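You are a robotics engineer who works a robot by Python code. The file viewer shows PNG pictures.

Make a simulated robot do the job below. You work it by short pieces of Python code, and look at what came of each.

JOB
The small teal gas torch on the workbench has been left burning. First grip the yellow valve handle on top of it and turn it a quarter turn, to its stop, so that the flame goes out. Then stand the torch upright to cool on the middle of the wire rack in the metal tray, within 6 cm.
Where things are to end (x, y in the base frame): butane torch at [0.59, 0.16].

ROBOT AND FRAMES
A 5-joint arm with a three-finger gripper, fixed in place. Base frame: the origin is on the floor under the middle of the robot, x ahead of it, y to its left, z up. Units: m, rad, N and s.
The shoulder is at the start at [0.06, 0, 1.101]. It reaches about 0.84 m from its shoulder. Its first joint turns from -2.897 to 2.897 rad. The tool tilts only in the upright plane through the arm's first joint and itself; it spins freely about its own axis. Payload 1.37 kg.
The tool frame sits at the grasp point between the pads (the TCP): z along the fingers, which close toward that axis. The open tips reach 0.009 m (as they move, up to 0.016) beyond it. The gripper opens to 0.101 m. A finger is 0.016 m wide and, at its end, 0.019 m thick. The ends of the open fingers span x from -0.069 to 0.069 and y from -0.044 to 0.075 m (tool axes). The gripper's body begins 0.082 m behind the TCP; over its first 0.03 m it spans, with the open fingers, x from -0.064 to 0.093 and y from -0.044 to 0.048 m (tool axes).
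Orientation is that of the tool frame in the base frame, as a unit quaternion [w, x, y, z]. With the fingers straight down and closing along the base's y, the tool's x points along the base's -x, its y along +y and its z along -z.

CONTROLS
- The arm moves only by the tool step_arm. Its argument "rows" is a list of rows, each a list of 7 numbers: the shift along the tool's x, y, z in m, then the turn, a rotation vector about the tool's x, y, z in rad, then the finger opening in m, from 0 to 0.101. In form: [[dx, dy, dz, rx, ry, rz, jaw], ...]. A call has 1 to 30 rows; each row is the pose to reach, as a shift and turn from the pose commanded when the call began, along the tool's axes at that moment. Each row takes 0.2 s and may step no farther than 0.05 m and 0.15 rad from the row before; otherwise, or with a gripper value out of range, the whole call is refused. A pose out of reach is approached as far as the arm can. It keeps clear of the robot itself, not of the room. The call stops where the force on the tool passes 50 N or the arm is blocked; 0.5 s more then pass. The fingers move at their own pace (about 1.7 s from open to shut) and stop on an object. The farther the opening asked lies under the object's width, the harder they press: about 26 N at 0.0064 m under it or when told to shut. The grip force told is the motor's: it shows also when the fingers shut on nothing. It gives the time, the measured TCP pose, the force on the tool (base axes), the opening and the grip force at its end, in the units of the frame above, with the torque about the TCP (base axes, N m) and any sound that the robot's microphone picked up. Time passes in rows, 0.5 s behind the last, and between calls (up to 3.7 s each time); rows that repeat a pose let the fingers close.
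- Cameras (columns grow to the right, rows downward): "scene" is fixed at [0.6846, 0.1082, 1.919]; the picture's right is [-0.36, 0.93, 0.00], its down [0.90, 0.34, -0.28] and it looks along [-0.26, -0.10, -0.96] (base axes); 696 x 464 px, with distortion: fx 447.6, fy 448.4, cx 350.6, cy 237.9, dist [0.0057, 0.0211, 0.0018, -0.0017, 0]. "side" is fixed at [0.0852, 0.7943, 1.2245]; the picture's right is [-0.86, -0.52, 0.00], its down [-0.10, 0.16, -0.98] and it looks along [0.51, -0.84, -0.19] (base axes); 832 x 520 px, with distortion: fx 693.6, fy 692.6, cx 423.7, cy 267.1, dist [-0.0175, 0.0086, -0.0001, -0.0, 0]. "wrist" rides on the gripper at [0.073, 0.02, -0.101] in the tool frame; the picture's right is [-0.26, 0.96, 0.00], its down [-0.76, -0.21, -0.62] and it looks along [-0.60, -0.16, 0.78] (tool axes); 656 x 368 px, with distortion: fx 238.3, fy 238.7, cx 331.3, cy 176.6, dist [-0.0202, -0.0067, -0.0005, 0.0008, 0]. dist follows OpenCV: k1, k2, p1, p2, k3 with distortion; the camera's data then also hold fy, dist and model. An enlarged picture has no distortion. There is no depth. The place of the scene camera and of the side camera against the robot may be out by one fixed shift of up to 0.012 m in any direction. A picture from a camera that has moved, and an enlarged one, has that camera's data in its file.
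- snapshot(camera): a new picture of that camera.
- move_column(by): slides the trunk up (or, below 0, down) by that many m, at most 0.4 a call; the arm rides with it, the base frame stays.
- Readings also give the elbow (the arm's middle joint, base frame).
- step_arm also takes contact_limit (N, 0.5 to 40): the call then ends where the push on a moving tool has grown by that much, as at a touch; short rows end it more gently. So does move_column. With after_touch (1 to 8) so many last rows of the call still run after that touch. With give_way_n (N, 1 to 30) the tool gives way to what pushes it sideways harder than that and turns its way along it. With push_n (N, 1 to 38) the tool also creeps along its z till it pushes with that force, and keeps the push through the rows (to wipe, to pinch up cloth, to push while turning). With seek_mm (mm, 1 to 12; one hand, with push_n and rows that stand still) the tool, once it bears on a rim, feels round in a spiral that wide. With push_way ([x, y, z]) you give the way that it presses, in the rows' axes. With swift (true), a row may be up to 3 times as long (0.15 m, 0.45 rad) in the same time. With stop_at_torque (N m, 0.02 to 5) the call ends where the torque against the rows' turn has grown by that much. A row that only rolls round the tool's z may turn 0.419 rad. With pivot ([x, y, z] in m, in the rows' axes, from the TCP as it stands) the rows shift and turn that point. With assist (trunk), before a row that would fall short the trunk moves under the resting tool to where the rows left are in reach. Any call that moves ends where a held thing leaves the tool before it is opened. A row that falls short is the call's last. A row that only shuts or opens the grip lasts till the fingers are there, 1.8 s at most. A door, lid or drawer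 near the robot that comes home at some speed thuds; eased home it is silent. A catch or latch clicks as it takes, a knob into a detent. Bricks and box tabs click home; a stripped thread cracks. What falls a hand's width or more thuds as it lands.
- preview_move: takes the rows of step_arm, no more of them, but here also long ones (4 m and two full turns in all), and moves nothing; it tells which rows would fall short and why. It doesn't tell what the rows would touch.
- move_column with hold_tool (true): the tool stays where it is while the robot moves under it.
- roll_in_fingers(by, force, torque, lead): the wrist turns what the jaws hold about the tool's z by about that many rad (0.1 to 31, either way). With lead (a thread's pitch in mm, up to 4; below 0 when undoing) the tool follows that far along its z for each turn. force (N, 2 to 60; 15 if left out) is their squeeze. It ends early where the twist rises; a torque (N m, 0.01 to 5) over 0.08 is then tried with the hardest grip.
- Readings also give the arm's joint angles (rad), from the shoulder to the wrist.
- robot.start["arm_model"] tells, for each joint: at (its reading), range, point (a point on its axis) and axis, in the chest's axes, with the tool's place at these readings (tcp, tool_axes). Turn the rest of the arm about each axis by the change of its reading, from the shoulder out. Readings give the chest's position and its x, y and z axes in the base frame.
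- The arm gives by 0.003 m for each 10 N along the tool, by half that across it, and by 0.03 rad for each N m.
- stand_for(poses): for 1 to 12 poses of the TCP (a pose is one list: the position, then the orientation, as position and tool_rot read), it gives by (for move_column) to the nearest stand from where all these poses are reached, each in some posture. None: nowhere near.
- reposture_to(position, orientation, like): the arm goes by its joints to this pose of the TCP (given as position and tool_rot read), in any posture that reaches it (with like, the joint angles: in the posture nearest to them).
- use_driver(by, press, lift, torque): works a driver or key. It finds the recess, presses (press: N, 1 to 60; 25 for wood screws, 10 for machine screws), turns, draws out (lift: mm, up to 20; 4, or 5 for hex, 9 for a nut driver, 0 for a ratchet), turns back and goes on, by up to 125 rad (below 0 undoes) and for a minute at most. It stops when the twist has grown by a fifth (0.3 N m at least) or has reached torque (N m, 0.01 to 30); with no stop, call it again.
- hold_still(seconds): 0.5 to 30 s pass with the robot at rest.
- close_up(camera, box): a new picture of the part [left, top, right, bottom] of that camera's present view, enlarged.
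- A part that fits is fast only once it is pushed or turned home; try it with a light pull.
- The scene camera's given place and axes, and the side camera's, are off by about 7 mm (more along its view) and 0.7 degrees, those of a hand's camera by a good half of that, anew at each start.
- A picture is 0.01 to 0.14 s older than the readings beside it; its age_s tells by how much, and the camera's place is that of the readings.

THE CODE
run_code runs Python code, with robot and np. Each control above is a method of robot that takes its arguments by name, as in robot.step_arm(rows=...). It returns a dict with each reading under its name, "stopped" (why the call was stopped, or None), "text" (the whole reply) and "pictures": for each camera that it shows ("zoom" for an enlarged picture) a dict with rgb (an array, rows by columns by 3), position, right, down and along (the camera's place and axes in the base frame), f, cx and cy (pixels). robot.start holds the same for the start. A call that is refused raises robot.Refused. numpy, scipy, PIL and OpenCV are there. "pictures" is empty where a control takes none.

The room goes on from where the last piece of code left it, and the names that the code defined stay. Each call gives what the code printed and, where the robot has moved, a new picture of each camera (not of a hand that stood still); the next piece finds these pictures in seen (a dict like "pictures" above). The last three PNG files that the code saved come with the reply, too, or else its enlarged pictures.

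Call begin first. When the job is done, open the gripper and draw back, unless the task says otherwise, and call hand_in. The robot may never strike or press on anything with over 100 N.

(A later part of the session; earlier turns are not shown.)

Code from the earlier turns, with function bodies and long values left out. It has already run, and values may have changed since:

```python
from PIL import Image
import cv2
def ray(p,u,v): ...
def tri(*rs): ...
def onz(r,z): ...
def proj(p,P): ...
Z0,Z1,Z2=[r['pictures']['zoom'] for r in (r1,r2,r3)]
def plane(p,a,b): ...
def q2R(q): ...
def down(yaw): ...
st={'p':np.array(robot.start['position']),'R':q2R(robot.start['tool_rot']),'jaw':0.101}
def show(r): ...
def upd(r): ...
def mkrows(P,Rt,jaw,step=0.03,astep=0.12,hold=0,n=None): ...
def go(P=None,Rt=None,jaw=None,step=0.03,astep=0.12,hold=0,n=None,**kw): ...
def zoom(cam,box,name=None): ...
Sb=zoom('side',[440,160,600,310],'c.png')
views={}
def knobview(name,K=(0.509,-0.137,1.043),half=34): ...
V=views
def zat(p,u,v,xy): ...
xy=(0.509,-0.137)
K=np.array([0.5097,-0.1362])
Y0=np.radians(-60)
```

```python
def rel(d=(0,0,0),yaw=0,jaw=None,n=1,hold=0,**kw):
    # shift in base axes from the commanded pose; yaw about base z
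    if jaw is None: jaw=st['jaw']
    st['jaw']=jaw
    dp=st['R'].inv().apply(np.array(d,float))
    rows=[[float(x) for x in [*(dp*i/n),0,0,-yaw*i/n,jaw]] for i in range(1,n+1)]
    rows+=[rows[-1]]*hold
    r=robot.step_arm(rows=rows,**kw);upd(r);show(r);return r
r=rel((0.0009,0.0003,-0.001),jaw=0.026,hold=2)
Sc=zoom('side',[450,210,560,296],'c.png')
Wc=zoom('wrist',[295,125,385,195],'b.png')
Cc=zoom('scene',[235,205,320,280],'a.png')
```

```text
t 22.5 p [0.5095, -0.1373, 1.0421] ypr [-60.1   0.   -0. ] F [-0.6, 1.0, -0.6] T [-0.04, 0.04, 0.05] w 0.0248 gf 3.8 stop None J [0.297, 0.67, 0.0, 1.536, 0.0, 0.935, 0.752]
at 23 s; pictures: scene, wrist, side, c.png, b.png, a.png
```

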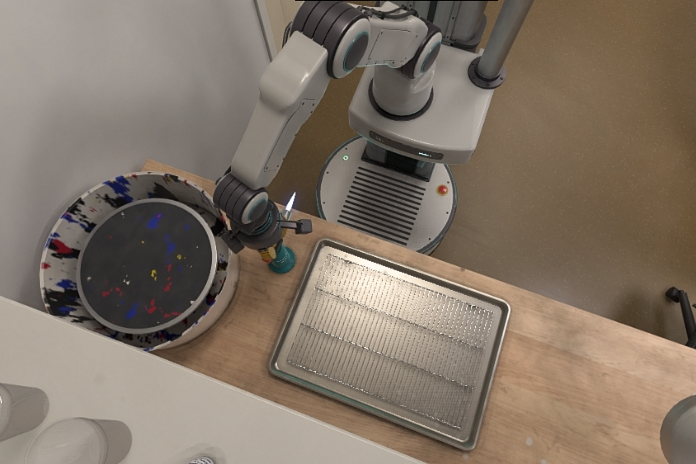

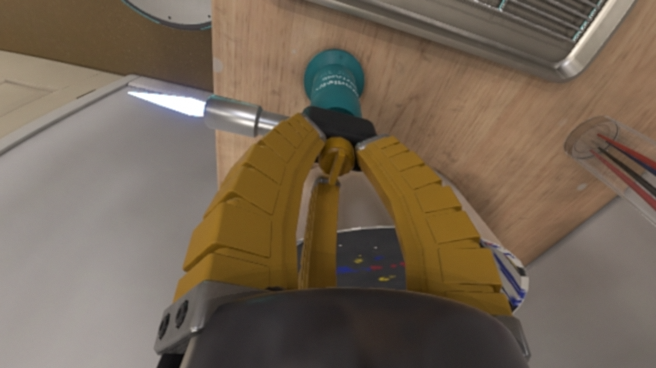

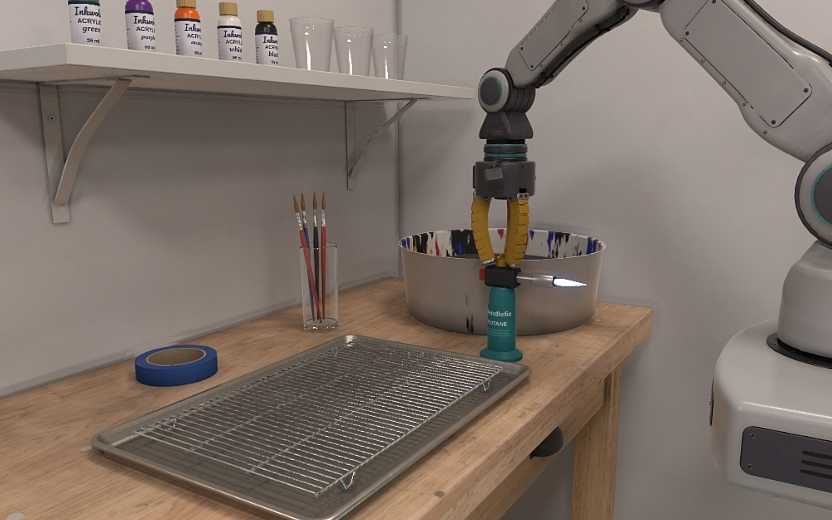

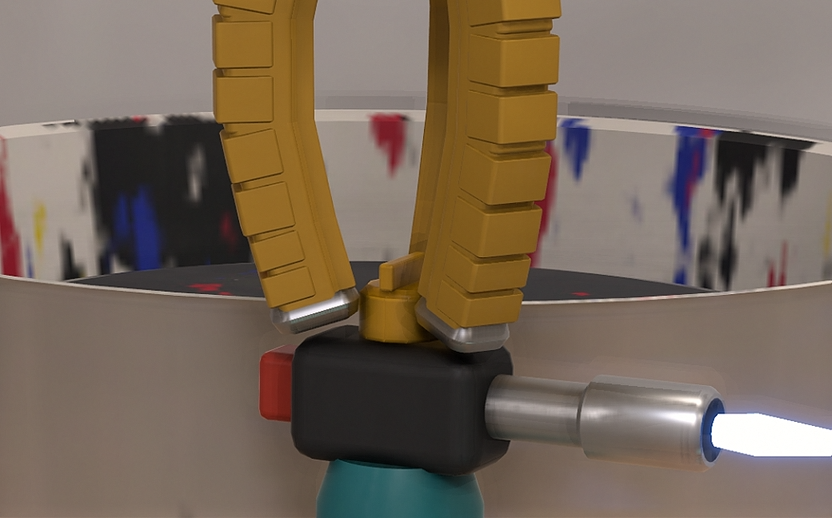

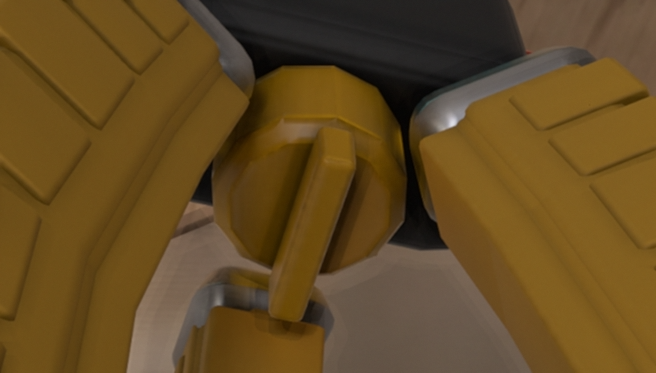

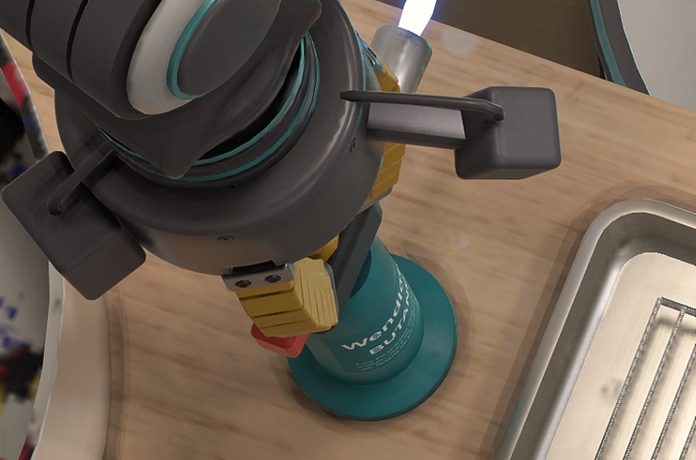

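```python
r=rel((0.0005,0.0007,-0.0008),jaw=0.026,hold=1)
r=rel(jaw=0.017,hold=4)
Sc=zoom('side',[450,210,560,296],'c.png')
Wc=zoom('wrist',[295,125,385,195],'b.png')
r=robot.hold_still(seconds=1);show(r);print(r['text'])
```

```text
t 23.0 p [0.5099, -0.1352, 1.0399] ypr [-60.1   0.   -0. ] F [-0.9, -0.3, 0.7] T [0.01, -0.01, -0.03] w 0.0248 gf 3.6 stop None J [0.293, 0.672, 0.0, 1.536, 0.0, 0.934, 0.756]
t 24.6 p [0.5095, -0.1353, 1.0403] ypr [-60.1   0.   -0. ] F [0.1, 0.1, 0.5] T [0.01, 0.01, 0.01] w 0.0178 gf 12.2 stop None J [0.293, 0.67, 0.0, 1.539, 0.0, 0.932, 0.756]
t 25.6 p [0.5095, -0.1352, 1.0403] ypr [-60.1   0.   -0. ] F [0.4, 0.3, 0.8] T [0.0, -0.01, -0.05] w 0.0178 gf 11.7 stop None J [0.293, 0.67, 0.0, 1.539, 0.0, 0.932, 0.756]
time: 25.6
position: [0.5095, -0.1352, 1.0403]
tool_rot: [0.0, 0.501, 0.866, 0.0]
ft_force: [0.4, 0.3, 0.8]
mean force: [0.47, -0.55, 0.6]
wrist_torque: [0.0, -0.01, -0.05]
grip_width: 0.0178
grip_force: 11.7
joint angles: [0.293, 0.67, 0.0, 1.539, 0.0, 0.932, 0.756]
elbow: [0.2858, -0.0695, 1.404]
trunk travel left (down, up): [-0.56, 0.03]
chest position: [0.001, -0.0001, 1.1615]
chest axes: [[1.0, 0.0, -0.0001], [0.0, 1.0, -0.0003], [0.0001, 0.0003, 1.0]]
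at 26 s; pictures: scene, wrist, side, c.png, b.png
```

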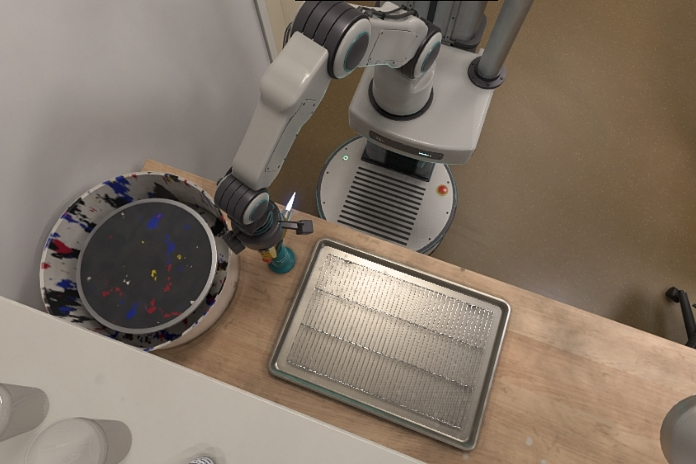

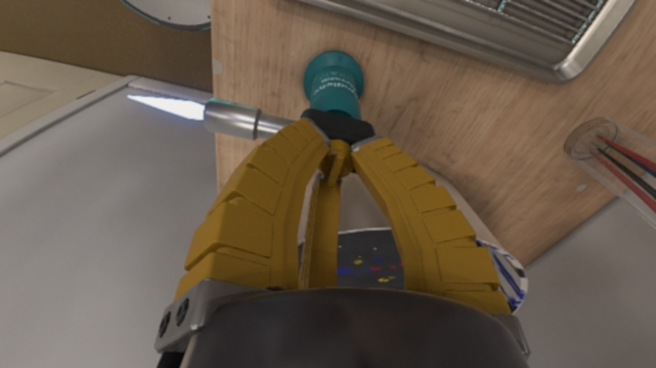

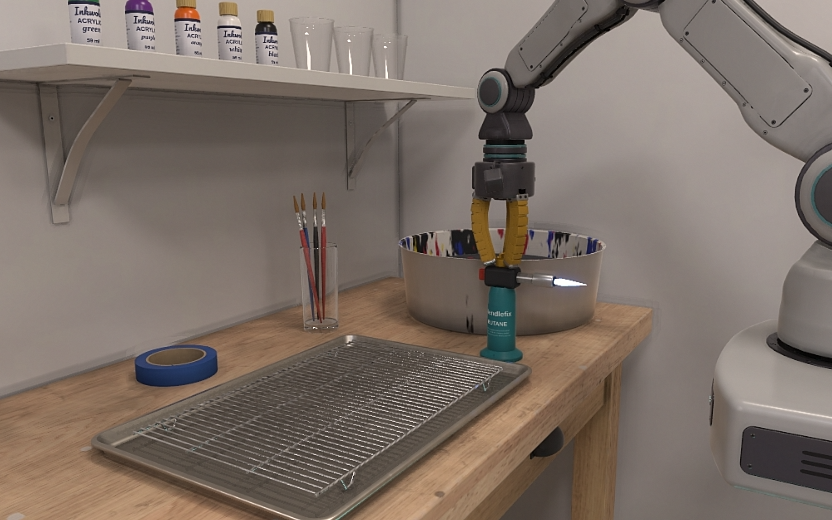

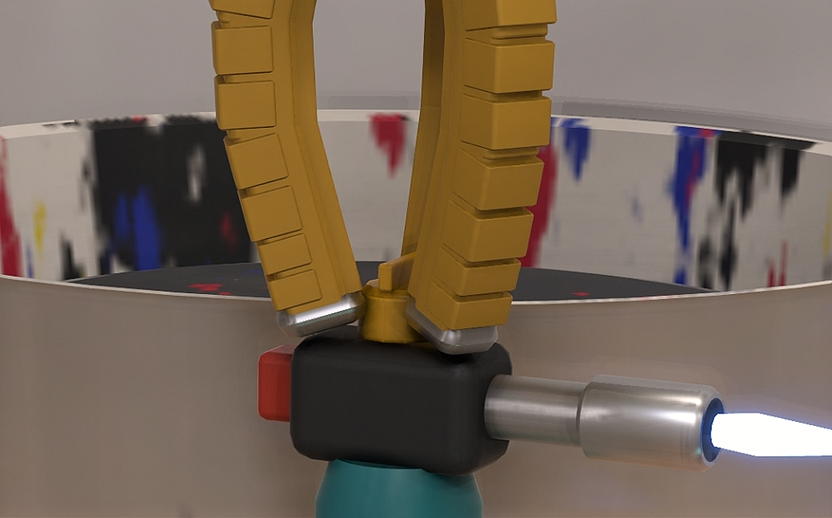

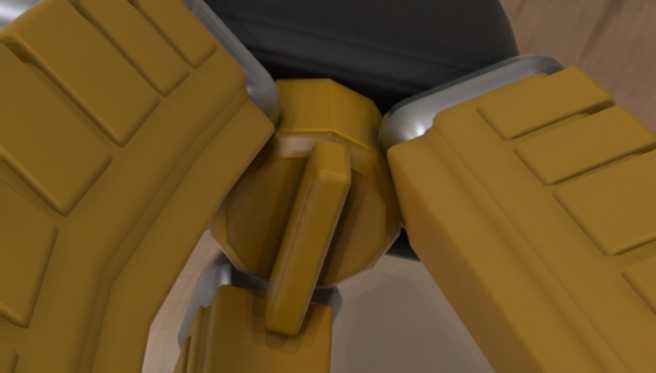

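```python
Ca=zoom('scene',[235,180,330,285])
r=rel(yaw=-0.2,n=5,hold=1,stop_at_torque=0.25)
Sc=zoom('side',[450,210,600,320],'c.png')
Cb=zoom('scene',[235,180,330,285])
Image.fromarray(np.hstack([Ca['rgb'][:,150:550],Cb['rgb'][:,150:550]])).save('a.png')
Wc=zoom('wrist',[260,90,410,200],'b.png')
```

```text
t 27.7 p [0.5095, -0.1348, 1.0404] ypr [-71.4   0.1  -0.1] F [0.9, -0.8, 0.8] T [-0.02, -0.02, -0.01] w 0.0178 gf 11.5 stop None J [0.291, 0.67, 0.0, 1.539, 0.0, 0.932, 0.955]
at 28 s; pictures: scene, wrist, side, c.png, a.png, b.png
```

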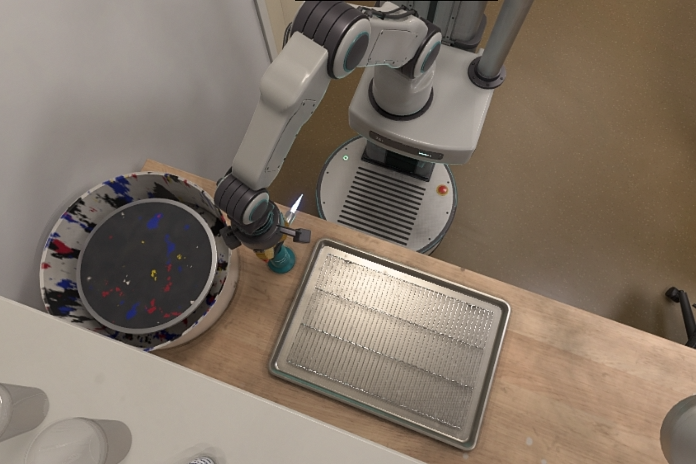

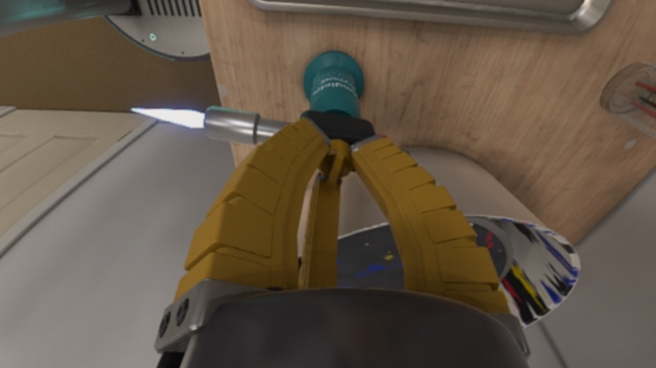

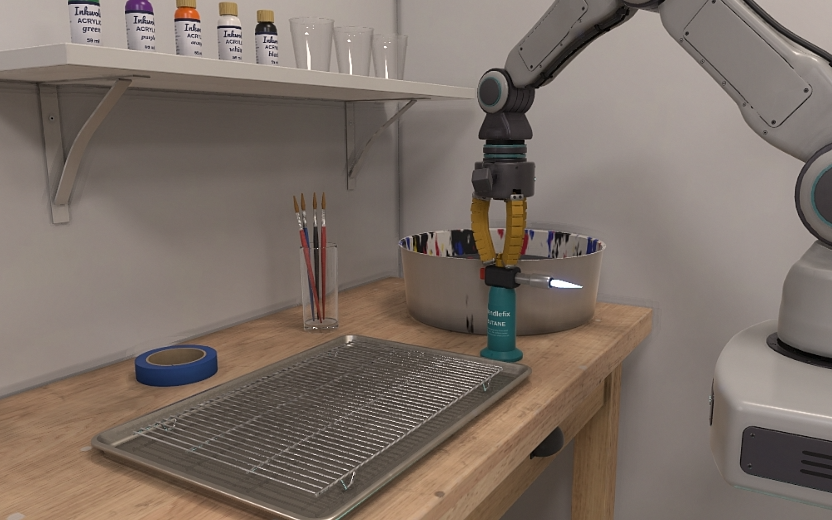

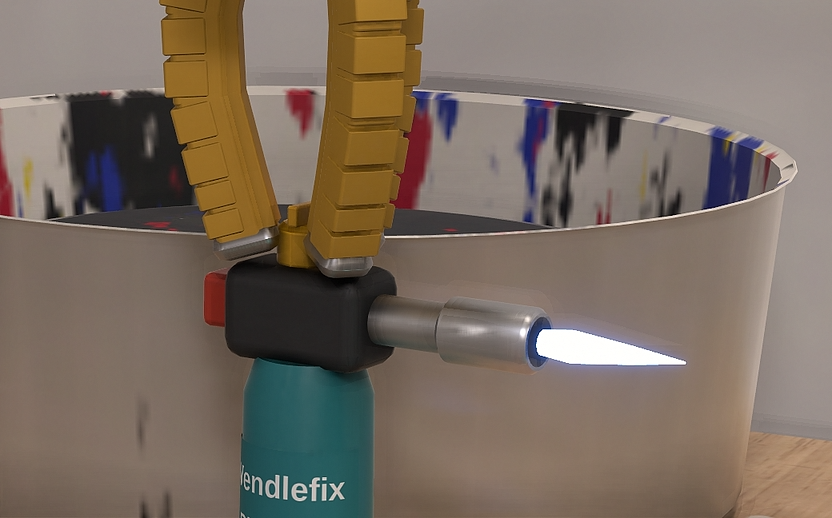

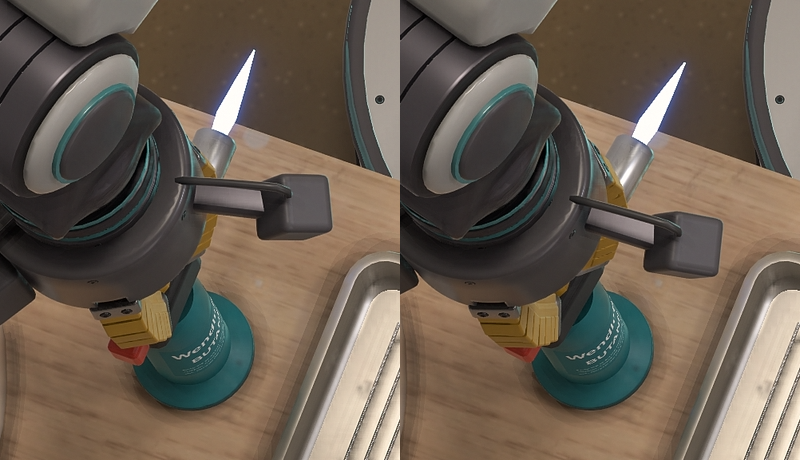

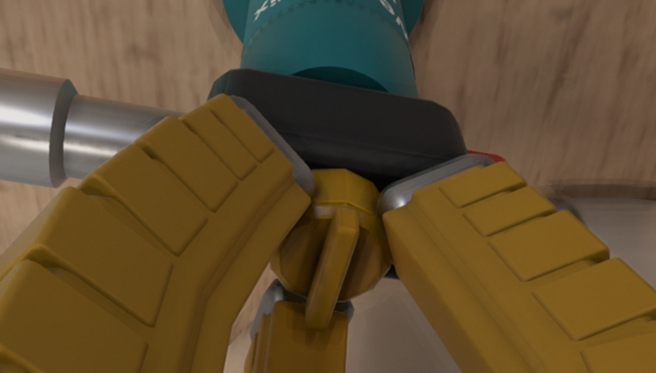

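```python
def flame(z):
    a=z['rgb'].astype(int)
    m=((a[...,2]>240)&(a[...,0]>225)&(a[...,2]>=a[...,0])).astype(np.uint8)
    n,lab,s,c=cv2.connectedComponentsWithStats(m)
    best=None
    for i in range(1,n):
        P=onz(ray(z,*c[i]),1.021)
        d=np.linalg.norm(P[:2]-K)
        if s[i,4]>30 and 0.08<d<0.125 and (best is None or s[i,4]>best[0]): best=(s[i,4],P,d)
    if best is None: return None
    P=best[1];return int(best[0]),round(float(np.degrees(np.arctan2(P[1]-K[1]-0.002,P[0]-K[0]))%360),1)
print(flame(Ca),flame(Cb))
for i in range(2):
    r=rel(yaw=0.15,n=4,hold=1,stop_at_torque=0.25)
    Cb=zoom('scene',[235,180,330,285]);print(flame(Cb))
Image.fromarray(Cb['rgb']).save('a.png')
Sc=zoom('side',[450,210,600,320],'c.png')
Wc=zoom('wrist',[260,90,410,200],'b.png')
```

```text
(249, 179.8) (257, 172.4)
t 28.9 p [0.5094, -0.1341, 1.0407] ypr [-63.2  -0.1  -0.1] F [-0.2, 0.8, 1.4] T [0.01, 0.0, -0.01] w 0.0178 gf 11.3 stop None J [0.291, 0.668, 0.0, 1.545, 0.0, 0.929, 0.81]
(223, 178.9)
t 30.1 p [0.51, -0.1346, 1.0404] ypr [-54.6   0.   -0. ] F [-0.2, 0.4, 0.3] T [0.05, 0.01, -0.01] w 0.0178 gf 11.0 stop None J [0.291, 0.67, 0.0, 1.539, 0.0, 0.932, 0.661]
(131, 186.5)
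at 30 s; pictures: scene, wrist, side, a.png, c.png, b.png
```

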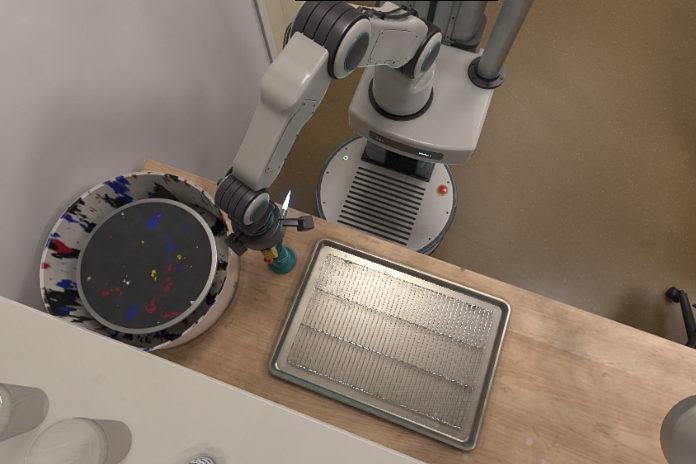

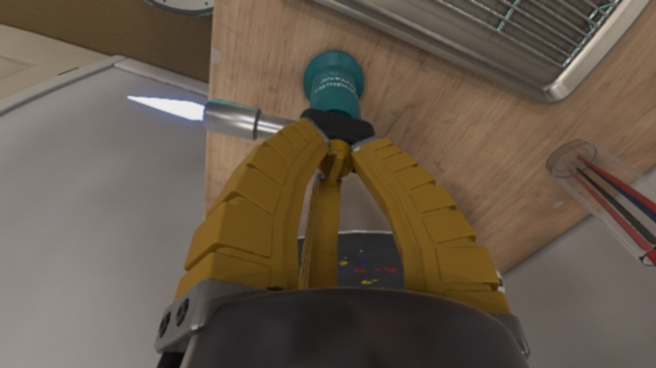

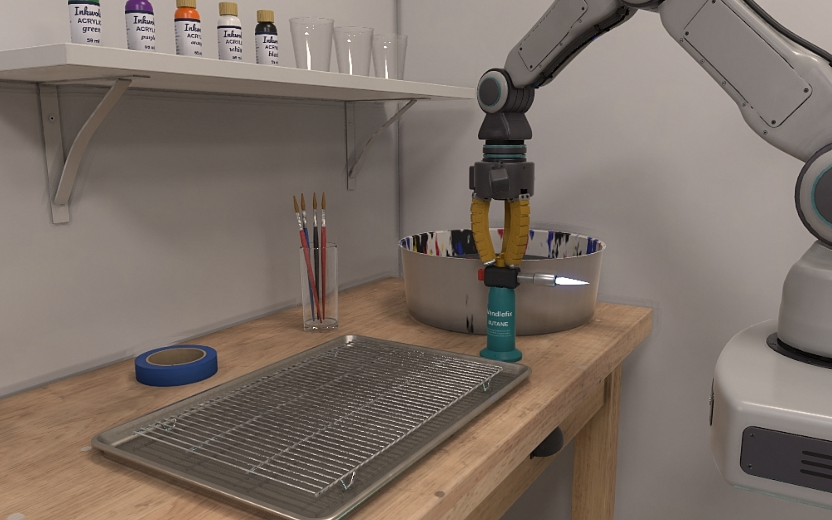

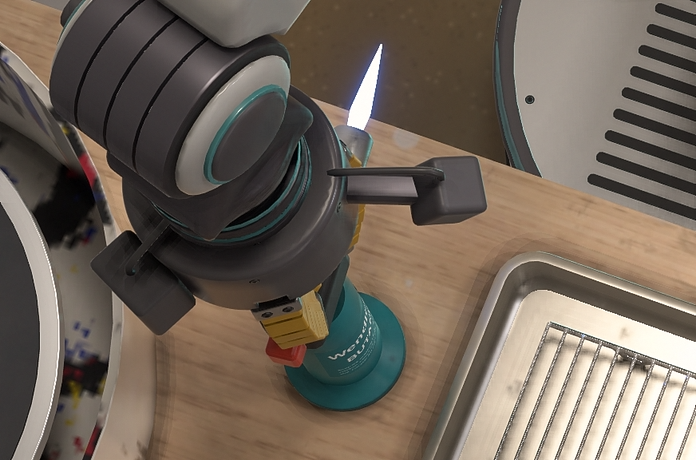

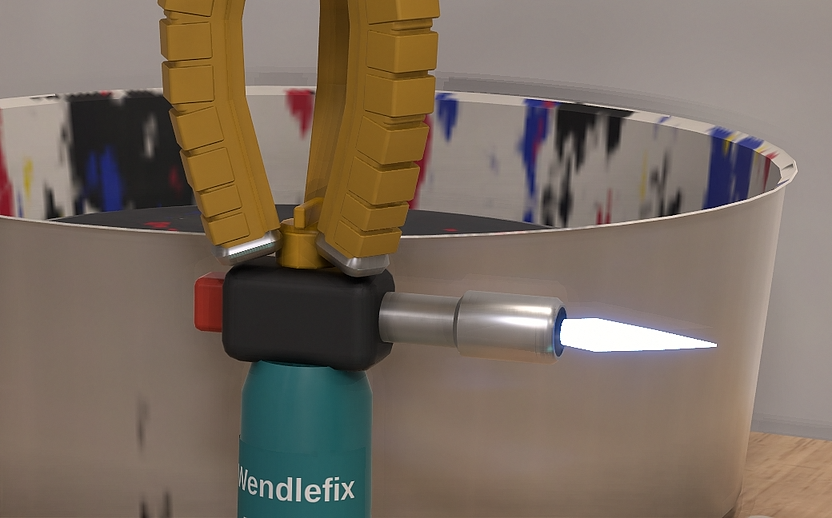

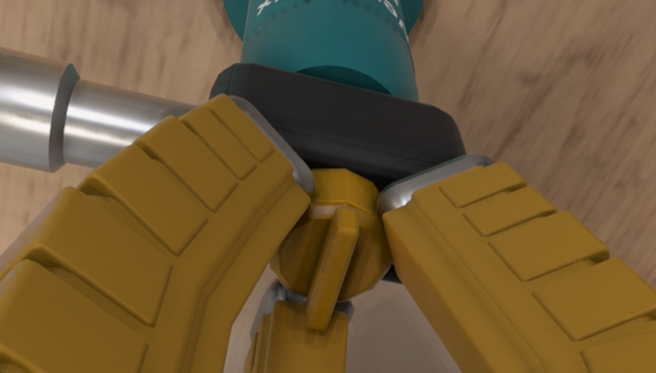

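```python
r=rel(jaw=0.027,hold=1)
r=rel((0,0,0.0012),yaw=0.35,n=4,hold=1)
r=rel(jaw=0.017,hold=2)
r=rel(jaw=0.010,hold=3)
def meanF(s=1):
    r=robot.hold_still(seconds=s);print('meanF',r.get('mean force'),'T',r['wrist_torque'],'p',r['position'],'w',r['grip_width'],r['grip_force']);return r
meanF()
Sa=zoom('side',[460,235,550,295],'a.png')
r=rel((0,0,-0.002),n=4,hold=2)
meanF()
Sc=zoom('side',[460,235,550,295],'c.png')
Wc=zoom('wrist',[260,90,410,200],'b.png')
```

```text
t 31.1 p [0.5103, -0.1343, 1.0402] ypr [-54.5   0.    0.2] F [-0.7, 0.5, -0.4] T [0.0, -0.04, 0.0] w 0.0259 gf 3.8 stop None J [0.291, 0.672, 0.0, 1.538, 0.0, 0.932, 0.66]
t 32.3 p [0.5095, -0.1345, 1.0407] ypr [-34.2  -0.1  -0. ] F [0.0, -0.5, 0.9] T [0.05, 0.04, -0.03] w 0.0259 gf 3.8 stop None J [0.291, 0.668, 0.0, 1.541, 0.0, 0.93, 0.304]
t 33.6 p [0.5102, -0.1351, 1.0417] ypr [-34.1  -0.1  -0. ] F [0.9, -0.2, 1.0] T [-0.01, -0.02, 0.01] w 0.0172 gf 11.3 stop None J [0.291, 0.667, 0.0, 1.541, 0.0, 0.93, 0.304]
t 35.0 p [0.5094, -0.1348, 1.0422] ypr [-34.1  -0.2  -0.2] F [0.1, -1.0, 2.7] T [0.03, -0.05, 0.01] w 0.014 gf 21.0 stop None J [0.291, 0.667, 0.0, 1.541, 0.0, 0.93, 0.305]
meanF [1.13, -0.29, 2.47] T [0.03, -0.01, -0.03] p [0.5093, -0.1347, 1.0422] w 0.014 20.9
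t 37.3 p [0.5095, -0.1349, 1.0419] ypr [-34.1  -0.3  -0.1] F [1.0, -1.0, 7.2] T [0.02, -0.02, 0.04] w 0.0147 gf 22.0 stop None J [0.291, 0.667, 0.0, 1.541, 0.0, 0.929, 0.305]
meanF [0.98, -0.57, 6.87] T [0.0, -0.04, -0.01] p [0.5095, -0.1349, 1.0418] w 0.0147 22.5
at 38 s; pictures: scene, wrist, side, a.png, c.png, b.png
```

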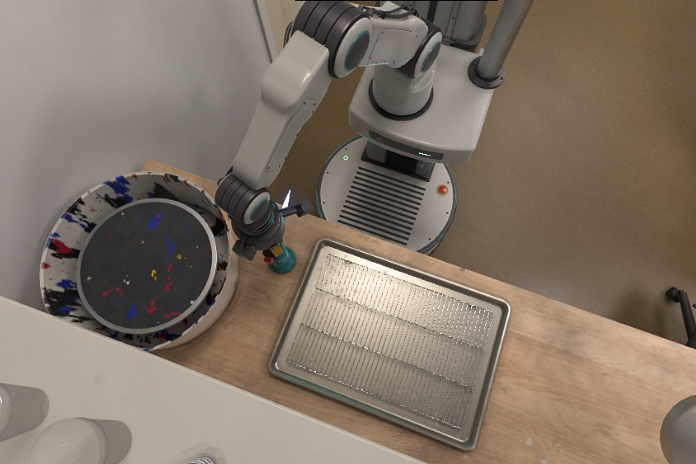

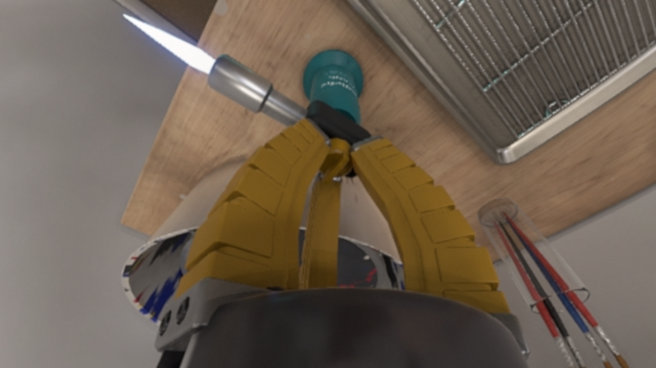

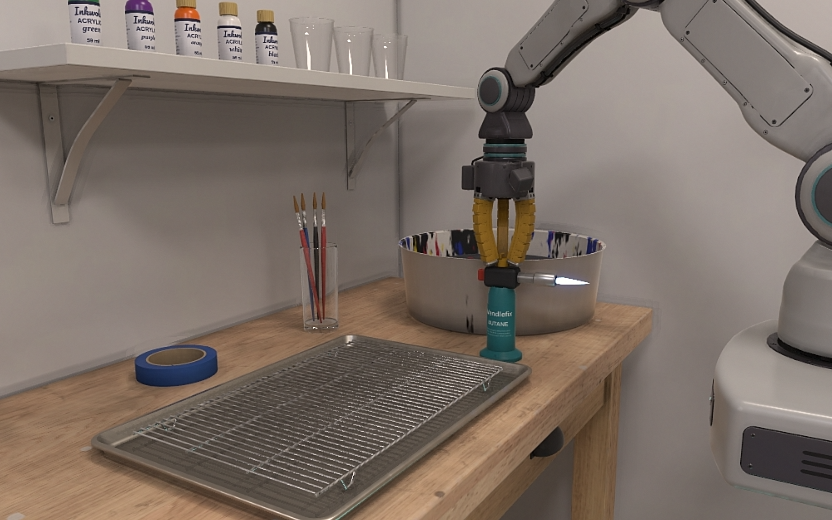

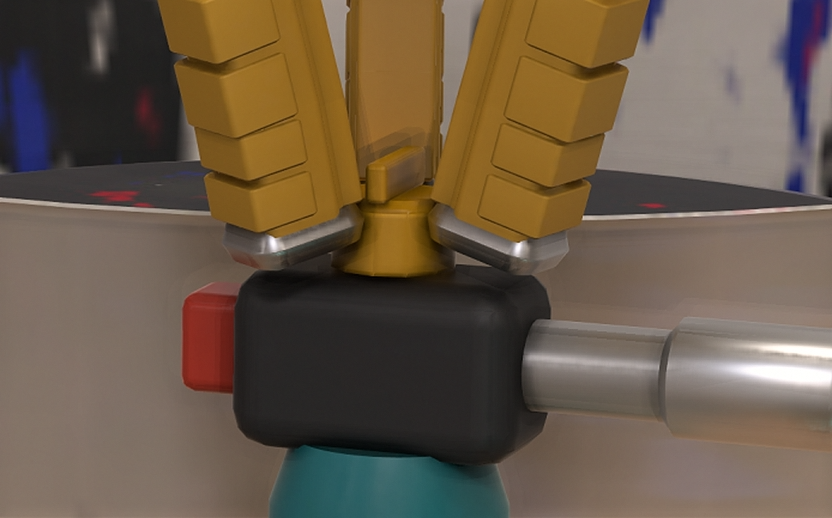

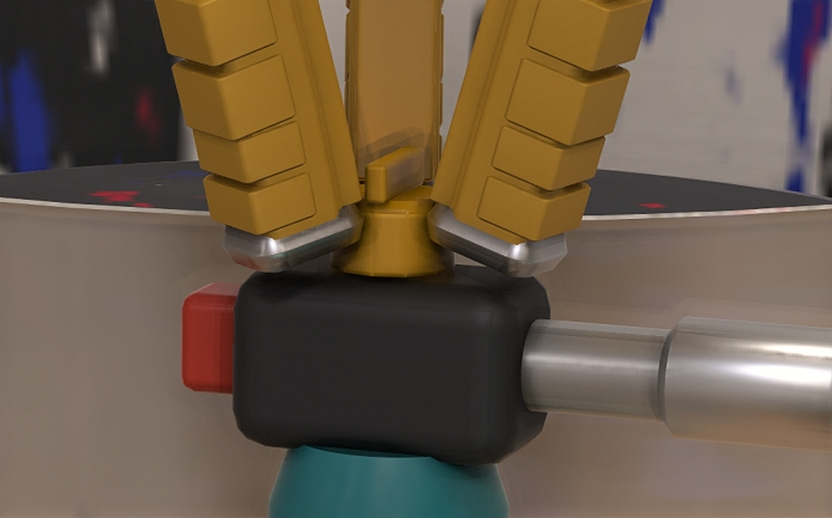

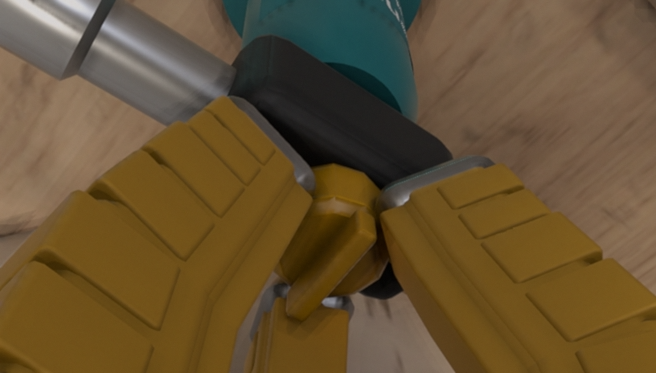

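```python
print(flame(zoom('scene',[235,180,330,285])))
for i in range(2):
    r=rel(yaw=-0.15,n=4,hold=1,stop_at_torque=0.3)
    Cb=zoom('scene',[235,180,330,285]);print(flame(Cb))
Image.fromarray(Cb['rgb']).save('a.png')
Sc=zoom('side',[450,210,600,320],'c.png')
Wc=zoom('wrist',[260,90,410,200],'b.png')
```

```text
(219, 185.4)
t 39.4 p [0.5094, -0.1348, 1.042] ypr [-42.9  -0.5  -0.2] F [0.0, -0.9, 5.4] T [0.01, 0.02, 0.05] w 0.0142 gf 21.9 stop None J [0.291, 0.663, 0.0, 1.548, 0.0, 0.922, 0.457]
(218, 185.3)
t 40.5 p [0.5094, -0.1349, 1.0417] ypr [-51.4  -0.3  -0.1] F [0.0, -1.1, 6.0] T [-0.02, 0.03, 0.0] w 0.0142 gf 22.3 stop None J [0.291, 0.663, 0.0, 1.548, 0.0, 0.923, 0.606]
(212, 183.7)
at 41 s; pictures: scene, wrist, side, a.png, c.png, b.png
```

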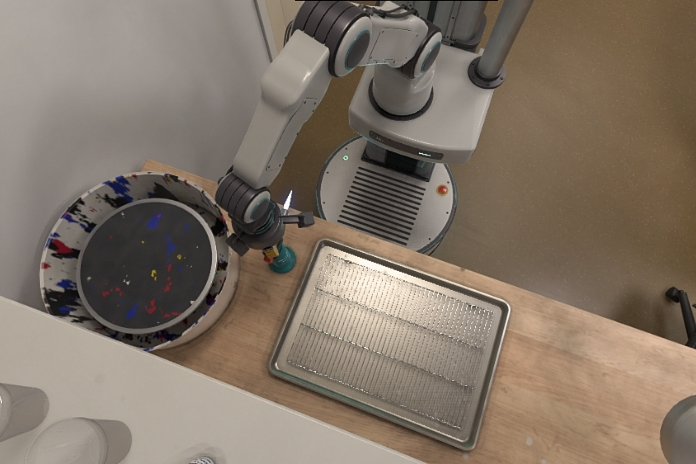

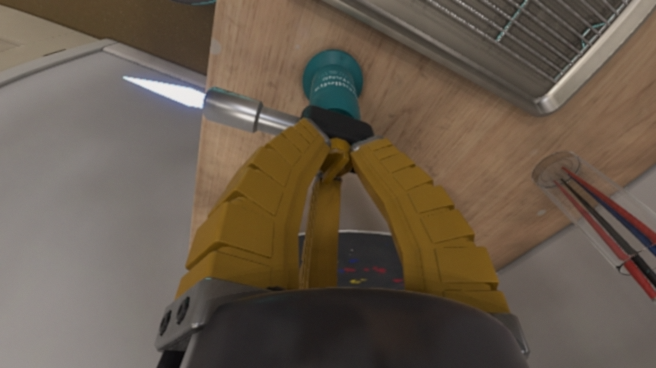

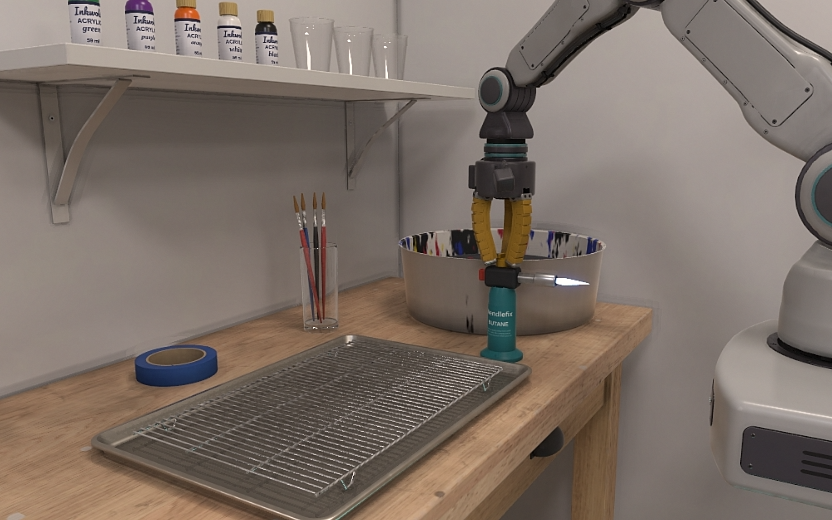

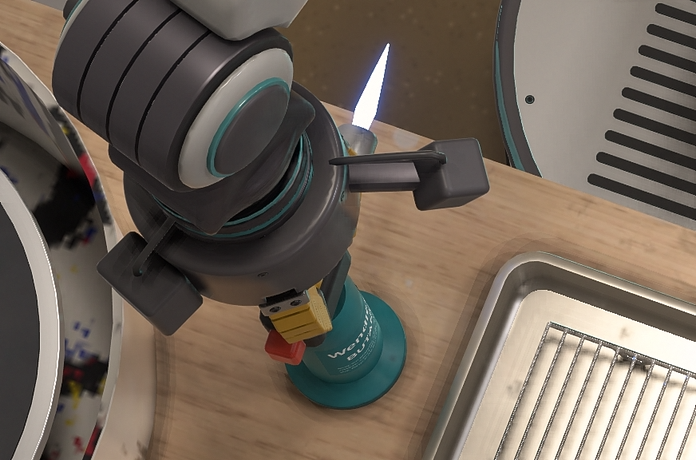

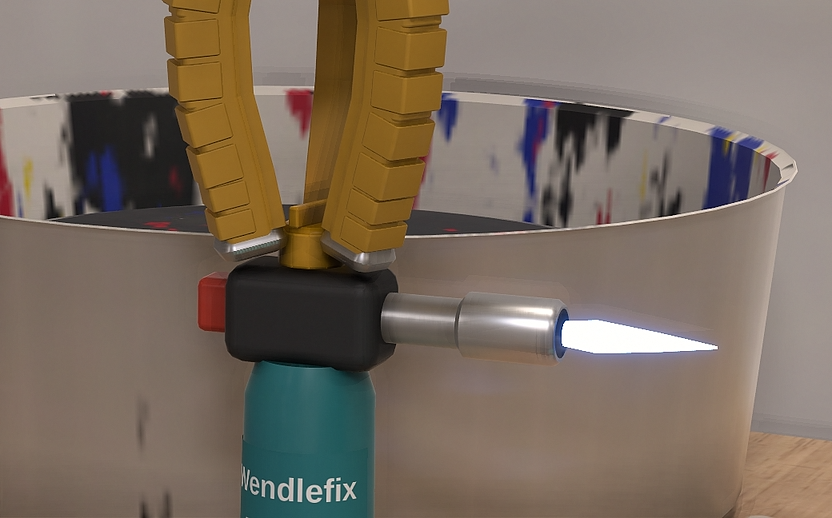

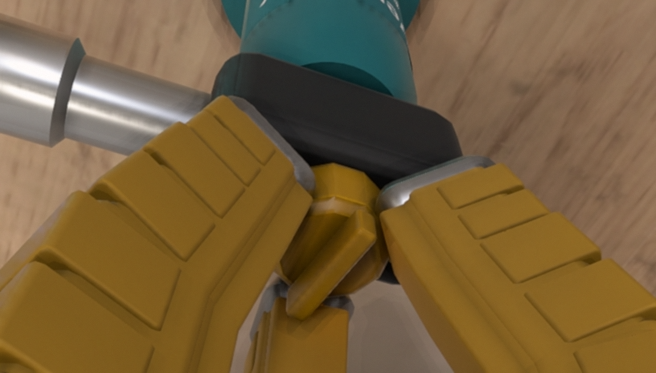

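```python
r=rel((0,0,-0.0008),n=2,hold=1)
for i in range(4):
    r=rel(yaw=-0.2,n=5,hold=1,stop_at_torque=0.3)
    Cb=zoom('scene',[235,180,330,285]);f=flame(Cb);print(f)
    if r['stopped'] or f is None or f[1]<174: break
Image.fromarray(Cb['rgb']).save('a.png')
Sc=zoom('side',[450,210,600,320],'c.png')
Wc=zoom('wrist',[260,90,410,200],'b.png')
```

```text
t 41.2 p [0.5094, -0.1349, 1.0416] ypr [-51.5  -0.4  -0.2] F [0.0, -0.9, 7.4] T [-0.02, 0.01, -0.02] w 0.0147 gf 22.1 stop None J [0.291, 0.663, 0.0, 1.55, 0.0, 0.922, 0.606]
t 42.5 p [0.5093, -0.135, 1.0417] ypr [-62.9  -0.5  -0. ] F [0.0, 0.2, 5.2] T [-0.04, 0.05, 0.03] w 0.0145 gf 21.9 stop None J [0.293, 0.661, 0.0, 1.552, 0.0, 0.918, 0.805]
(237, 183.8)
t 43.8 p [0.5094, -0.1349, 1.0416] ypr [-74.2  -0.5  -0.1] F [0.9, -1.2, 7.4] T [-0.05, -0.02, 0.02] w 0.0149 gf 22.4 stop None J [0.291, 0.663, 0.0, 1.55, 0.0, 0.922, 1.004]
(208, 183.7)
t 45.1 p [0.5098, -0.1348, 1.0416] ypr [-85.7  -0.4  -0.1] F [-2.3, -0.2, 7.1] T [0.02, 0.0, 0.02] w 0.0149 gf 22.3 stop None J [0.291, 0.665, 0.0, 1.545, 0.0, 0.923, 1.206]
(220, 183.5)
t 46.4 p [0.5095, -0.1347, 1.0416] ypr [-97.4  -0.6  -0. ] F [-1.8, -2.4, 7.3] T [0.02, 0.03, -0.03] w 0.0149 gf 22.9 stop None J [0.291, 0.663, 0.0, 1.55, 0.0, 0.918, 1.407]
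(118, 182.2)
at 47 s; pictures: scene, wrist, side, a.png, c.png, b.png
```

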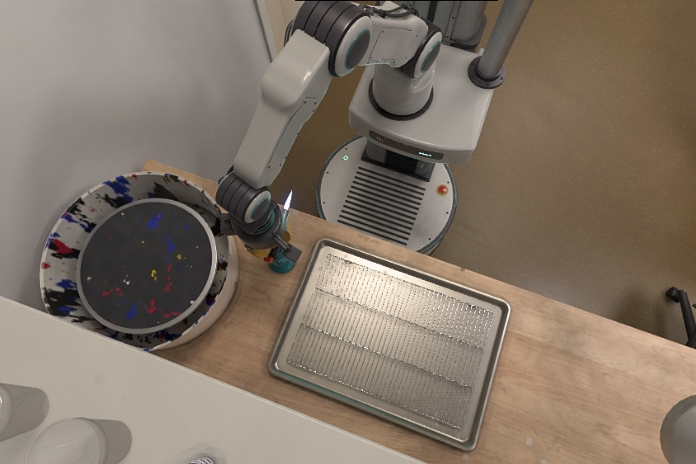

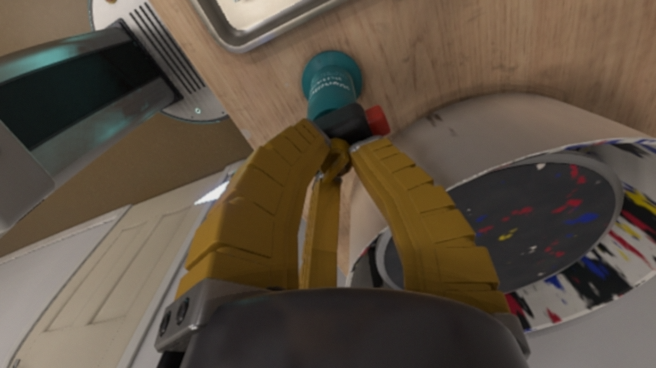

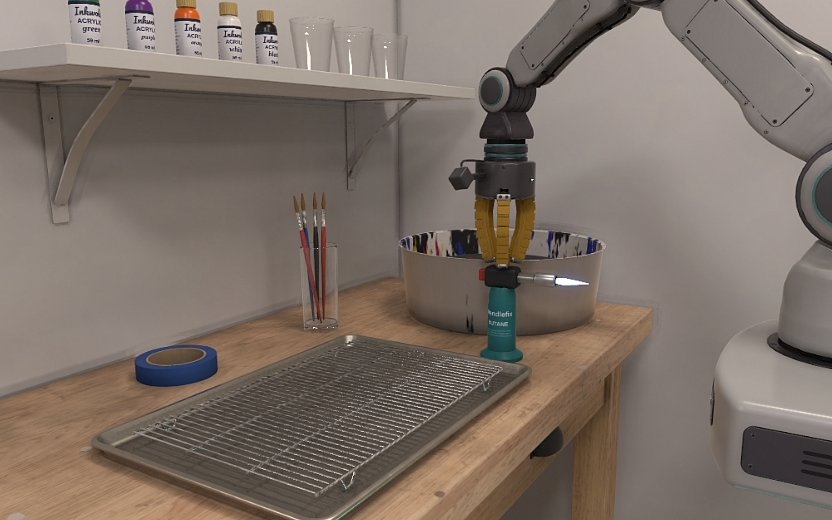

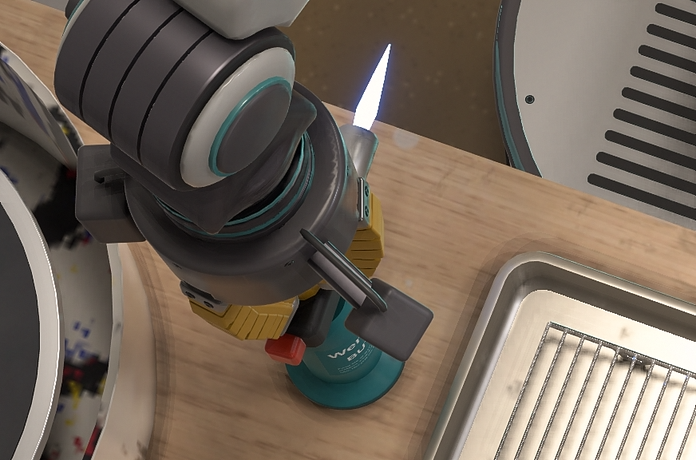

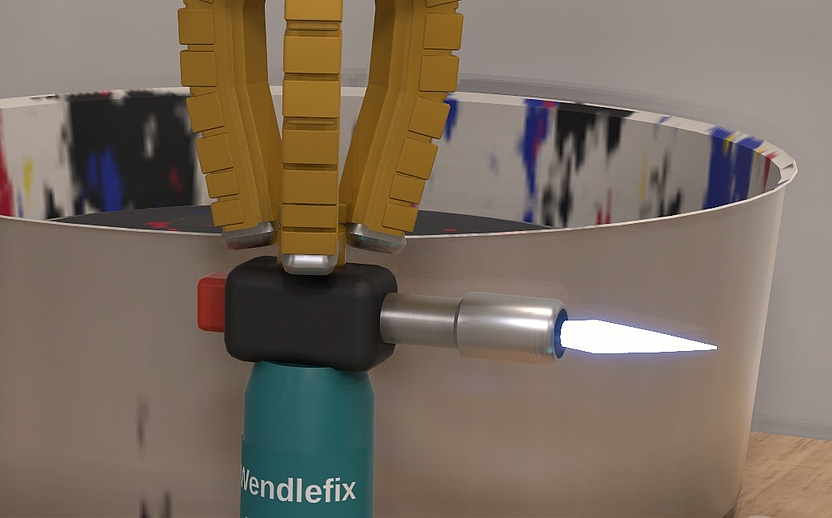

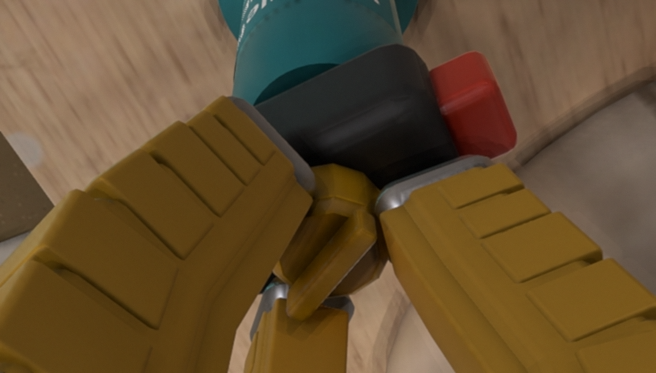

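```python
ims=[]
for a in [0.2,0.15,0.1,0.1]:
    r=rel(yaw=-a,n=4,hold=1,stop_at_torque=0.2)
    Cb=zoom('scene',[235,180,330,285]);f=flame(Cb);print(f);ims.append(Cb['rgb'][:,230:450])
    if r['stopped']: break
Image.fromarray(np.hstack(ims)).save('a.png')
Sc=zoom('side',[450,210,600,320],'c.png')
Wc=zoom('wrist',[260,90,410,200],'b.png')
```

```text
t 47.6 p [0.5094, -0.1347, 1.0416] ypr [-1.086e+02 -5.000e-01 -1.000e-01] F [0.2, -1.5, 7.2] T [-0.01, 0.01, 0.06] w 0.0149 gf 21.6 stop None J [0.291, 0.663, 0.0, 1.548, 0.0, 0.923, 1.604]
(239, 183.3)
t 48.7 p [0.5093, -0.1347, 1.0415] ypr [-117.3   -0.6   -0.2] F [0.3, -2.0, 7.8] T [-0.02, 0.01, 0.0] w 0.0149 gf 22.6 stop None J [0.291, 0.661, 0.0, 1.553, 0.0, 0.918, 1.758]
None
t 49.8 p [0.5094, -0.1347, 1.0415] ypr [-123.2   -0.5   -0.2] F [0.3, -1.2, 7.1] T [-0.01, 0.0, -0.01] w 0.0149 gf 23.1 stop None J [0.291, 0.663, 0.0, 1.55, 0.0, 0.922, 1.859]
None
t 50.9 p [0.5091, -0.1346, 1.0415] ypr [-128.7   -0.5   -0.3] F [0.1, 0.6, 6.9] T [0.02, 0.02, 0.02] w 0.0149 gf 22.2 stop None J [0.291, 0.661, 0.0, 1.553, 0.0, 0.916, 1.953]
None
at 51 s; pictures: scene, wrist, side, a.png, c.png, b.png
```

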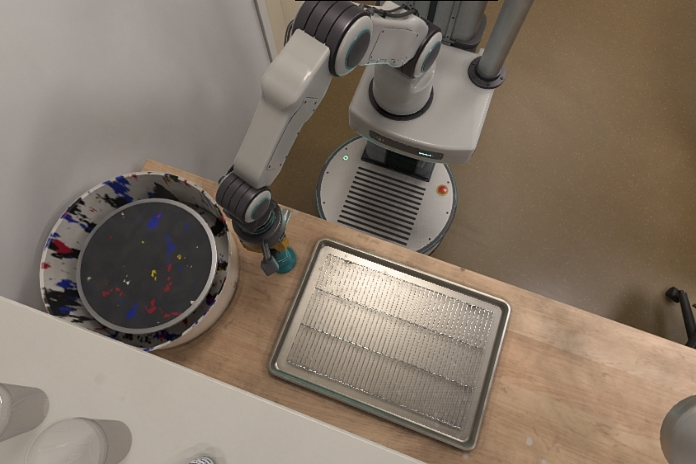

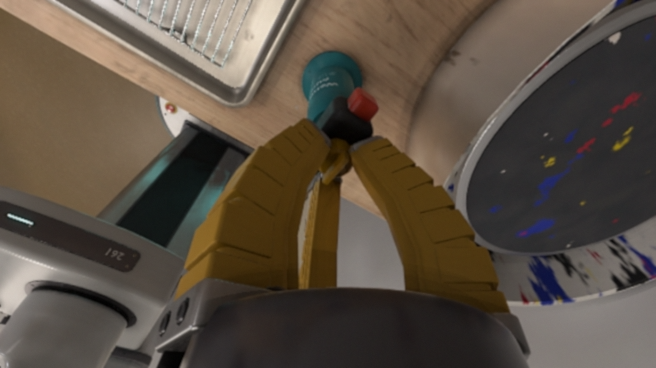

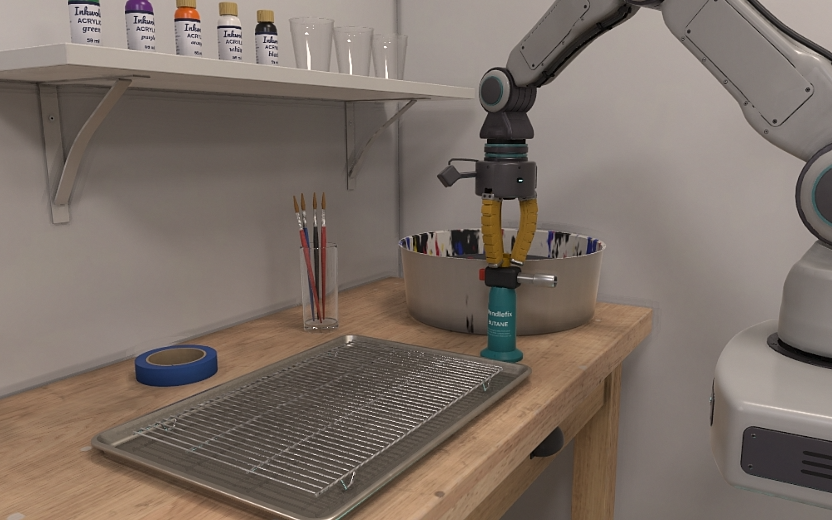

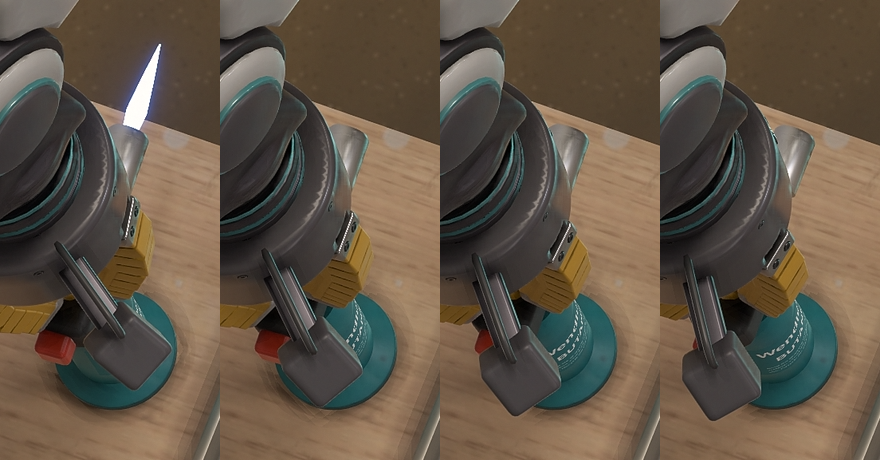

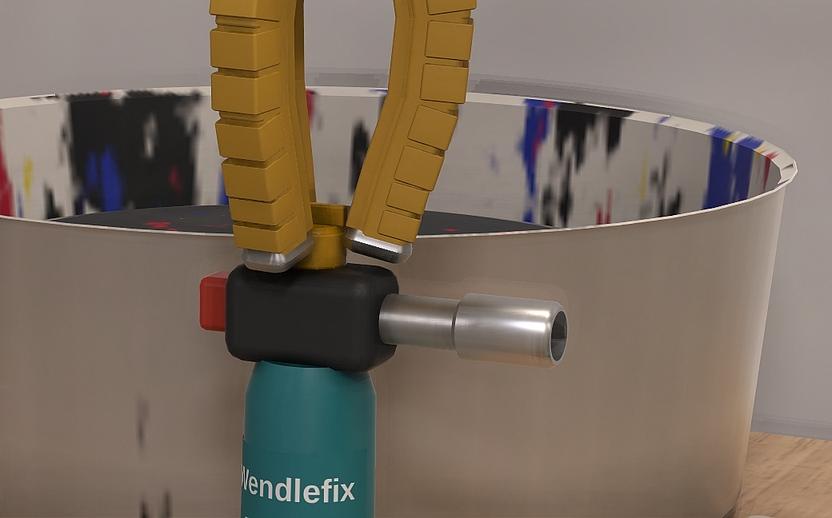

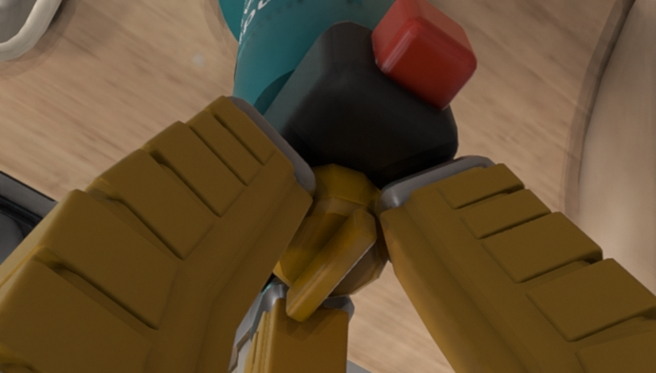

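```python
Wa=zoom('wrist',[260,70,410,180])
r=rel(yaw=-0.07,n=4,hold=1,stop_at_torque=0.2)
Cb=zoom('scene',[235,180,330,285]);ims.append(Cb['rgb'][:,230:450])
Wb=zoom('wrist',[260,70,410,180])
Image.fromarray(np.hstack(ims[-3:])).save('a.png')
Image.fromarray(np.hstack([Wa['rgb'][:,150:550],Wb['rgb'][:,150:550]])).save('b.png')
```

```text
t 52.0 p [0.5098, -0.1347, 1.0416] ypr [-1.327e+02 -4.000e-01 -1.000e-01] F [0.6, 1.3, 6.6] T [-0.02, -0.02, 0.09] w 0.0149 gf 21.7 stop None J [0.291, 0.665, 0.0, 1.545, 0.0, 0.925, 2.025]
at 52 s; pictures: scene, wrist, side, a.png, b.png
```

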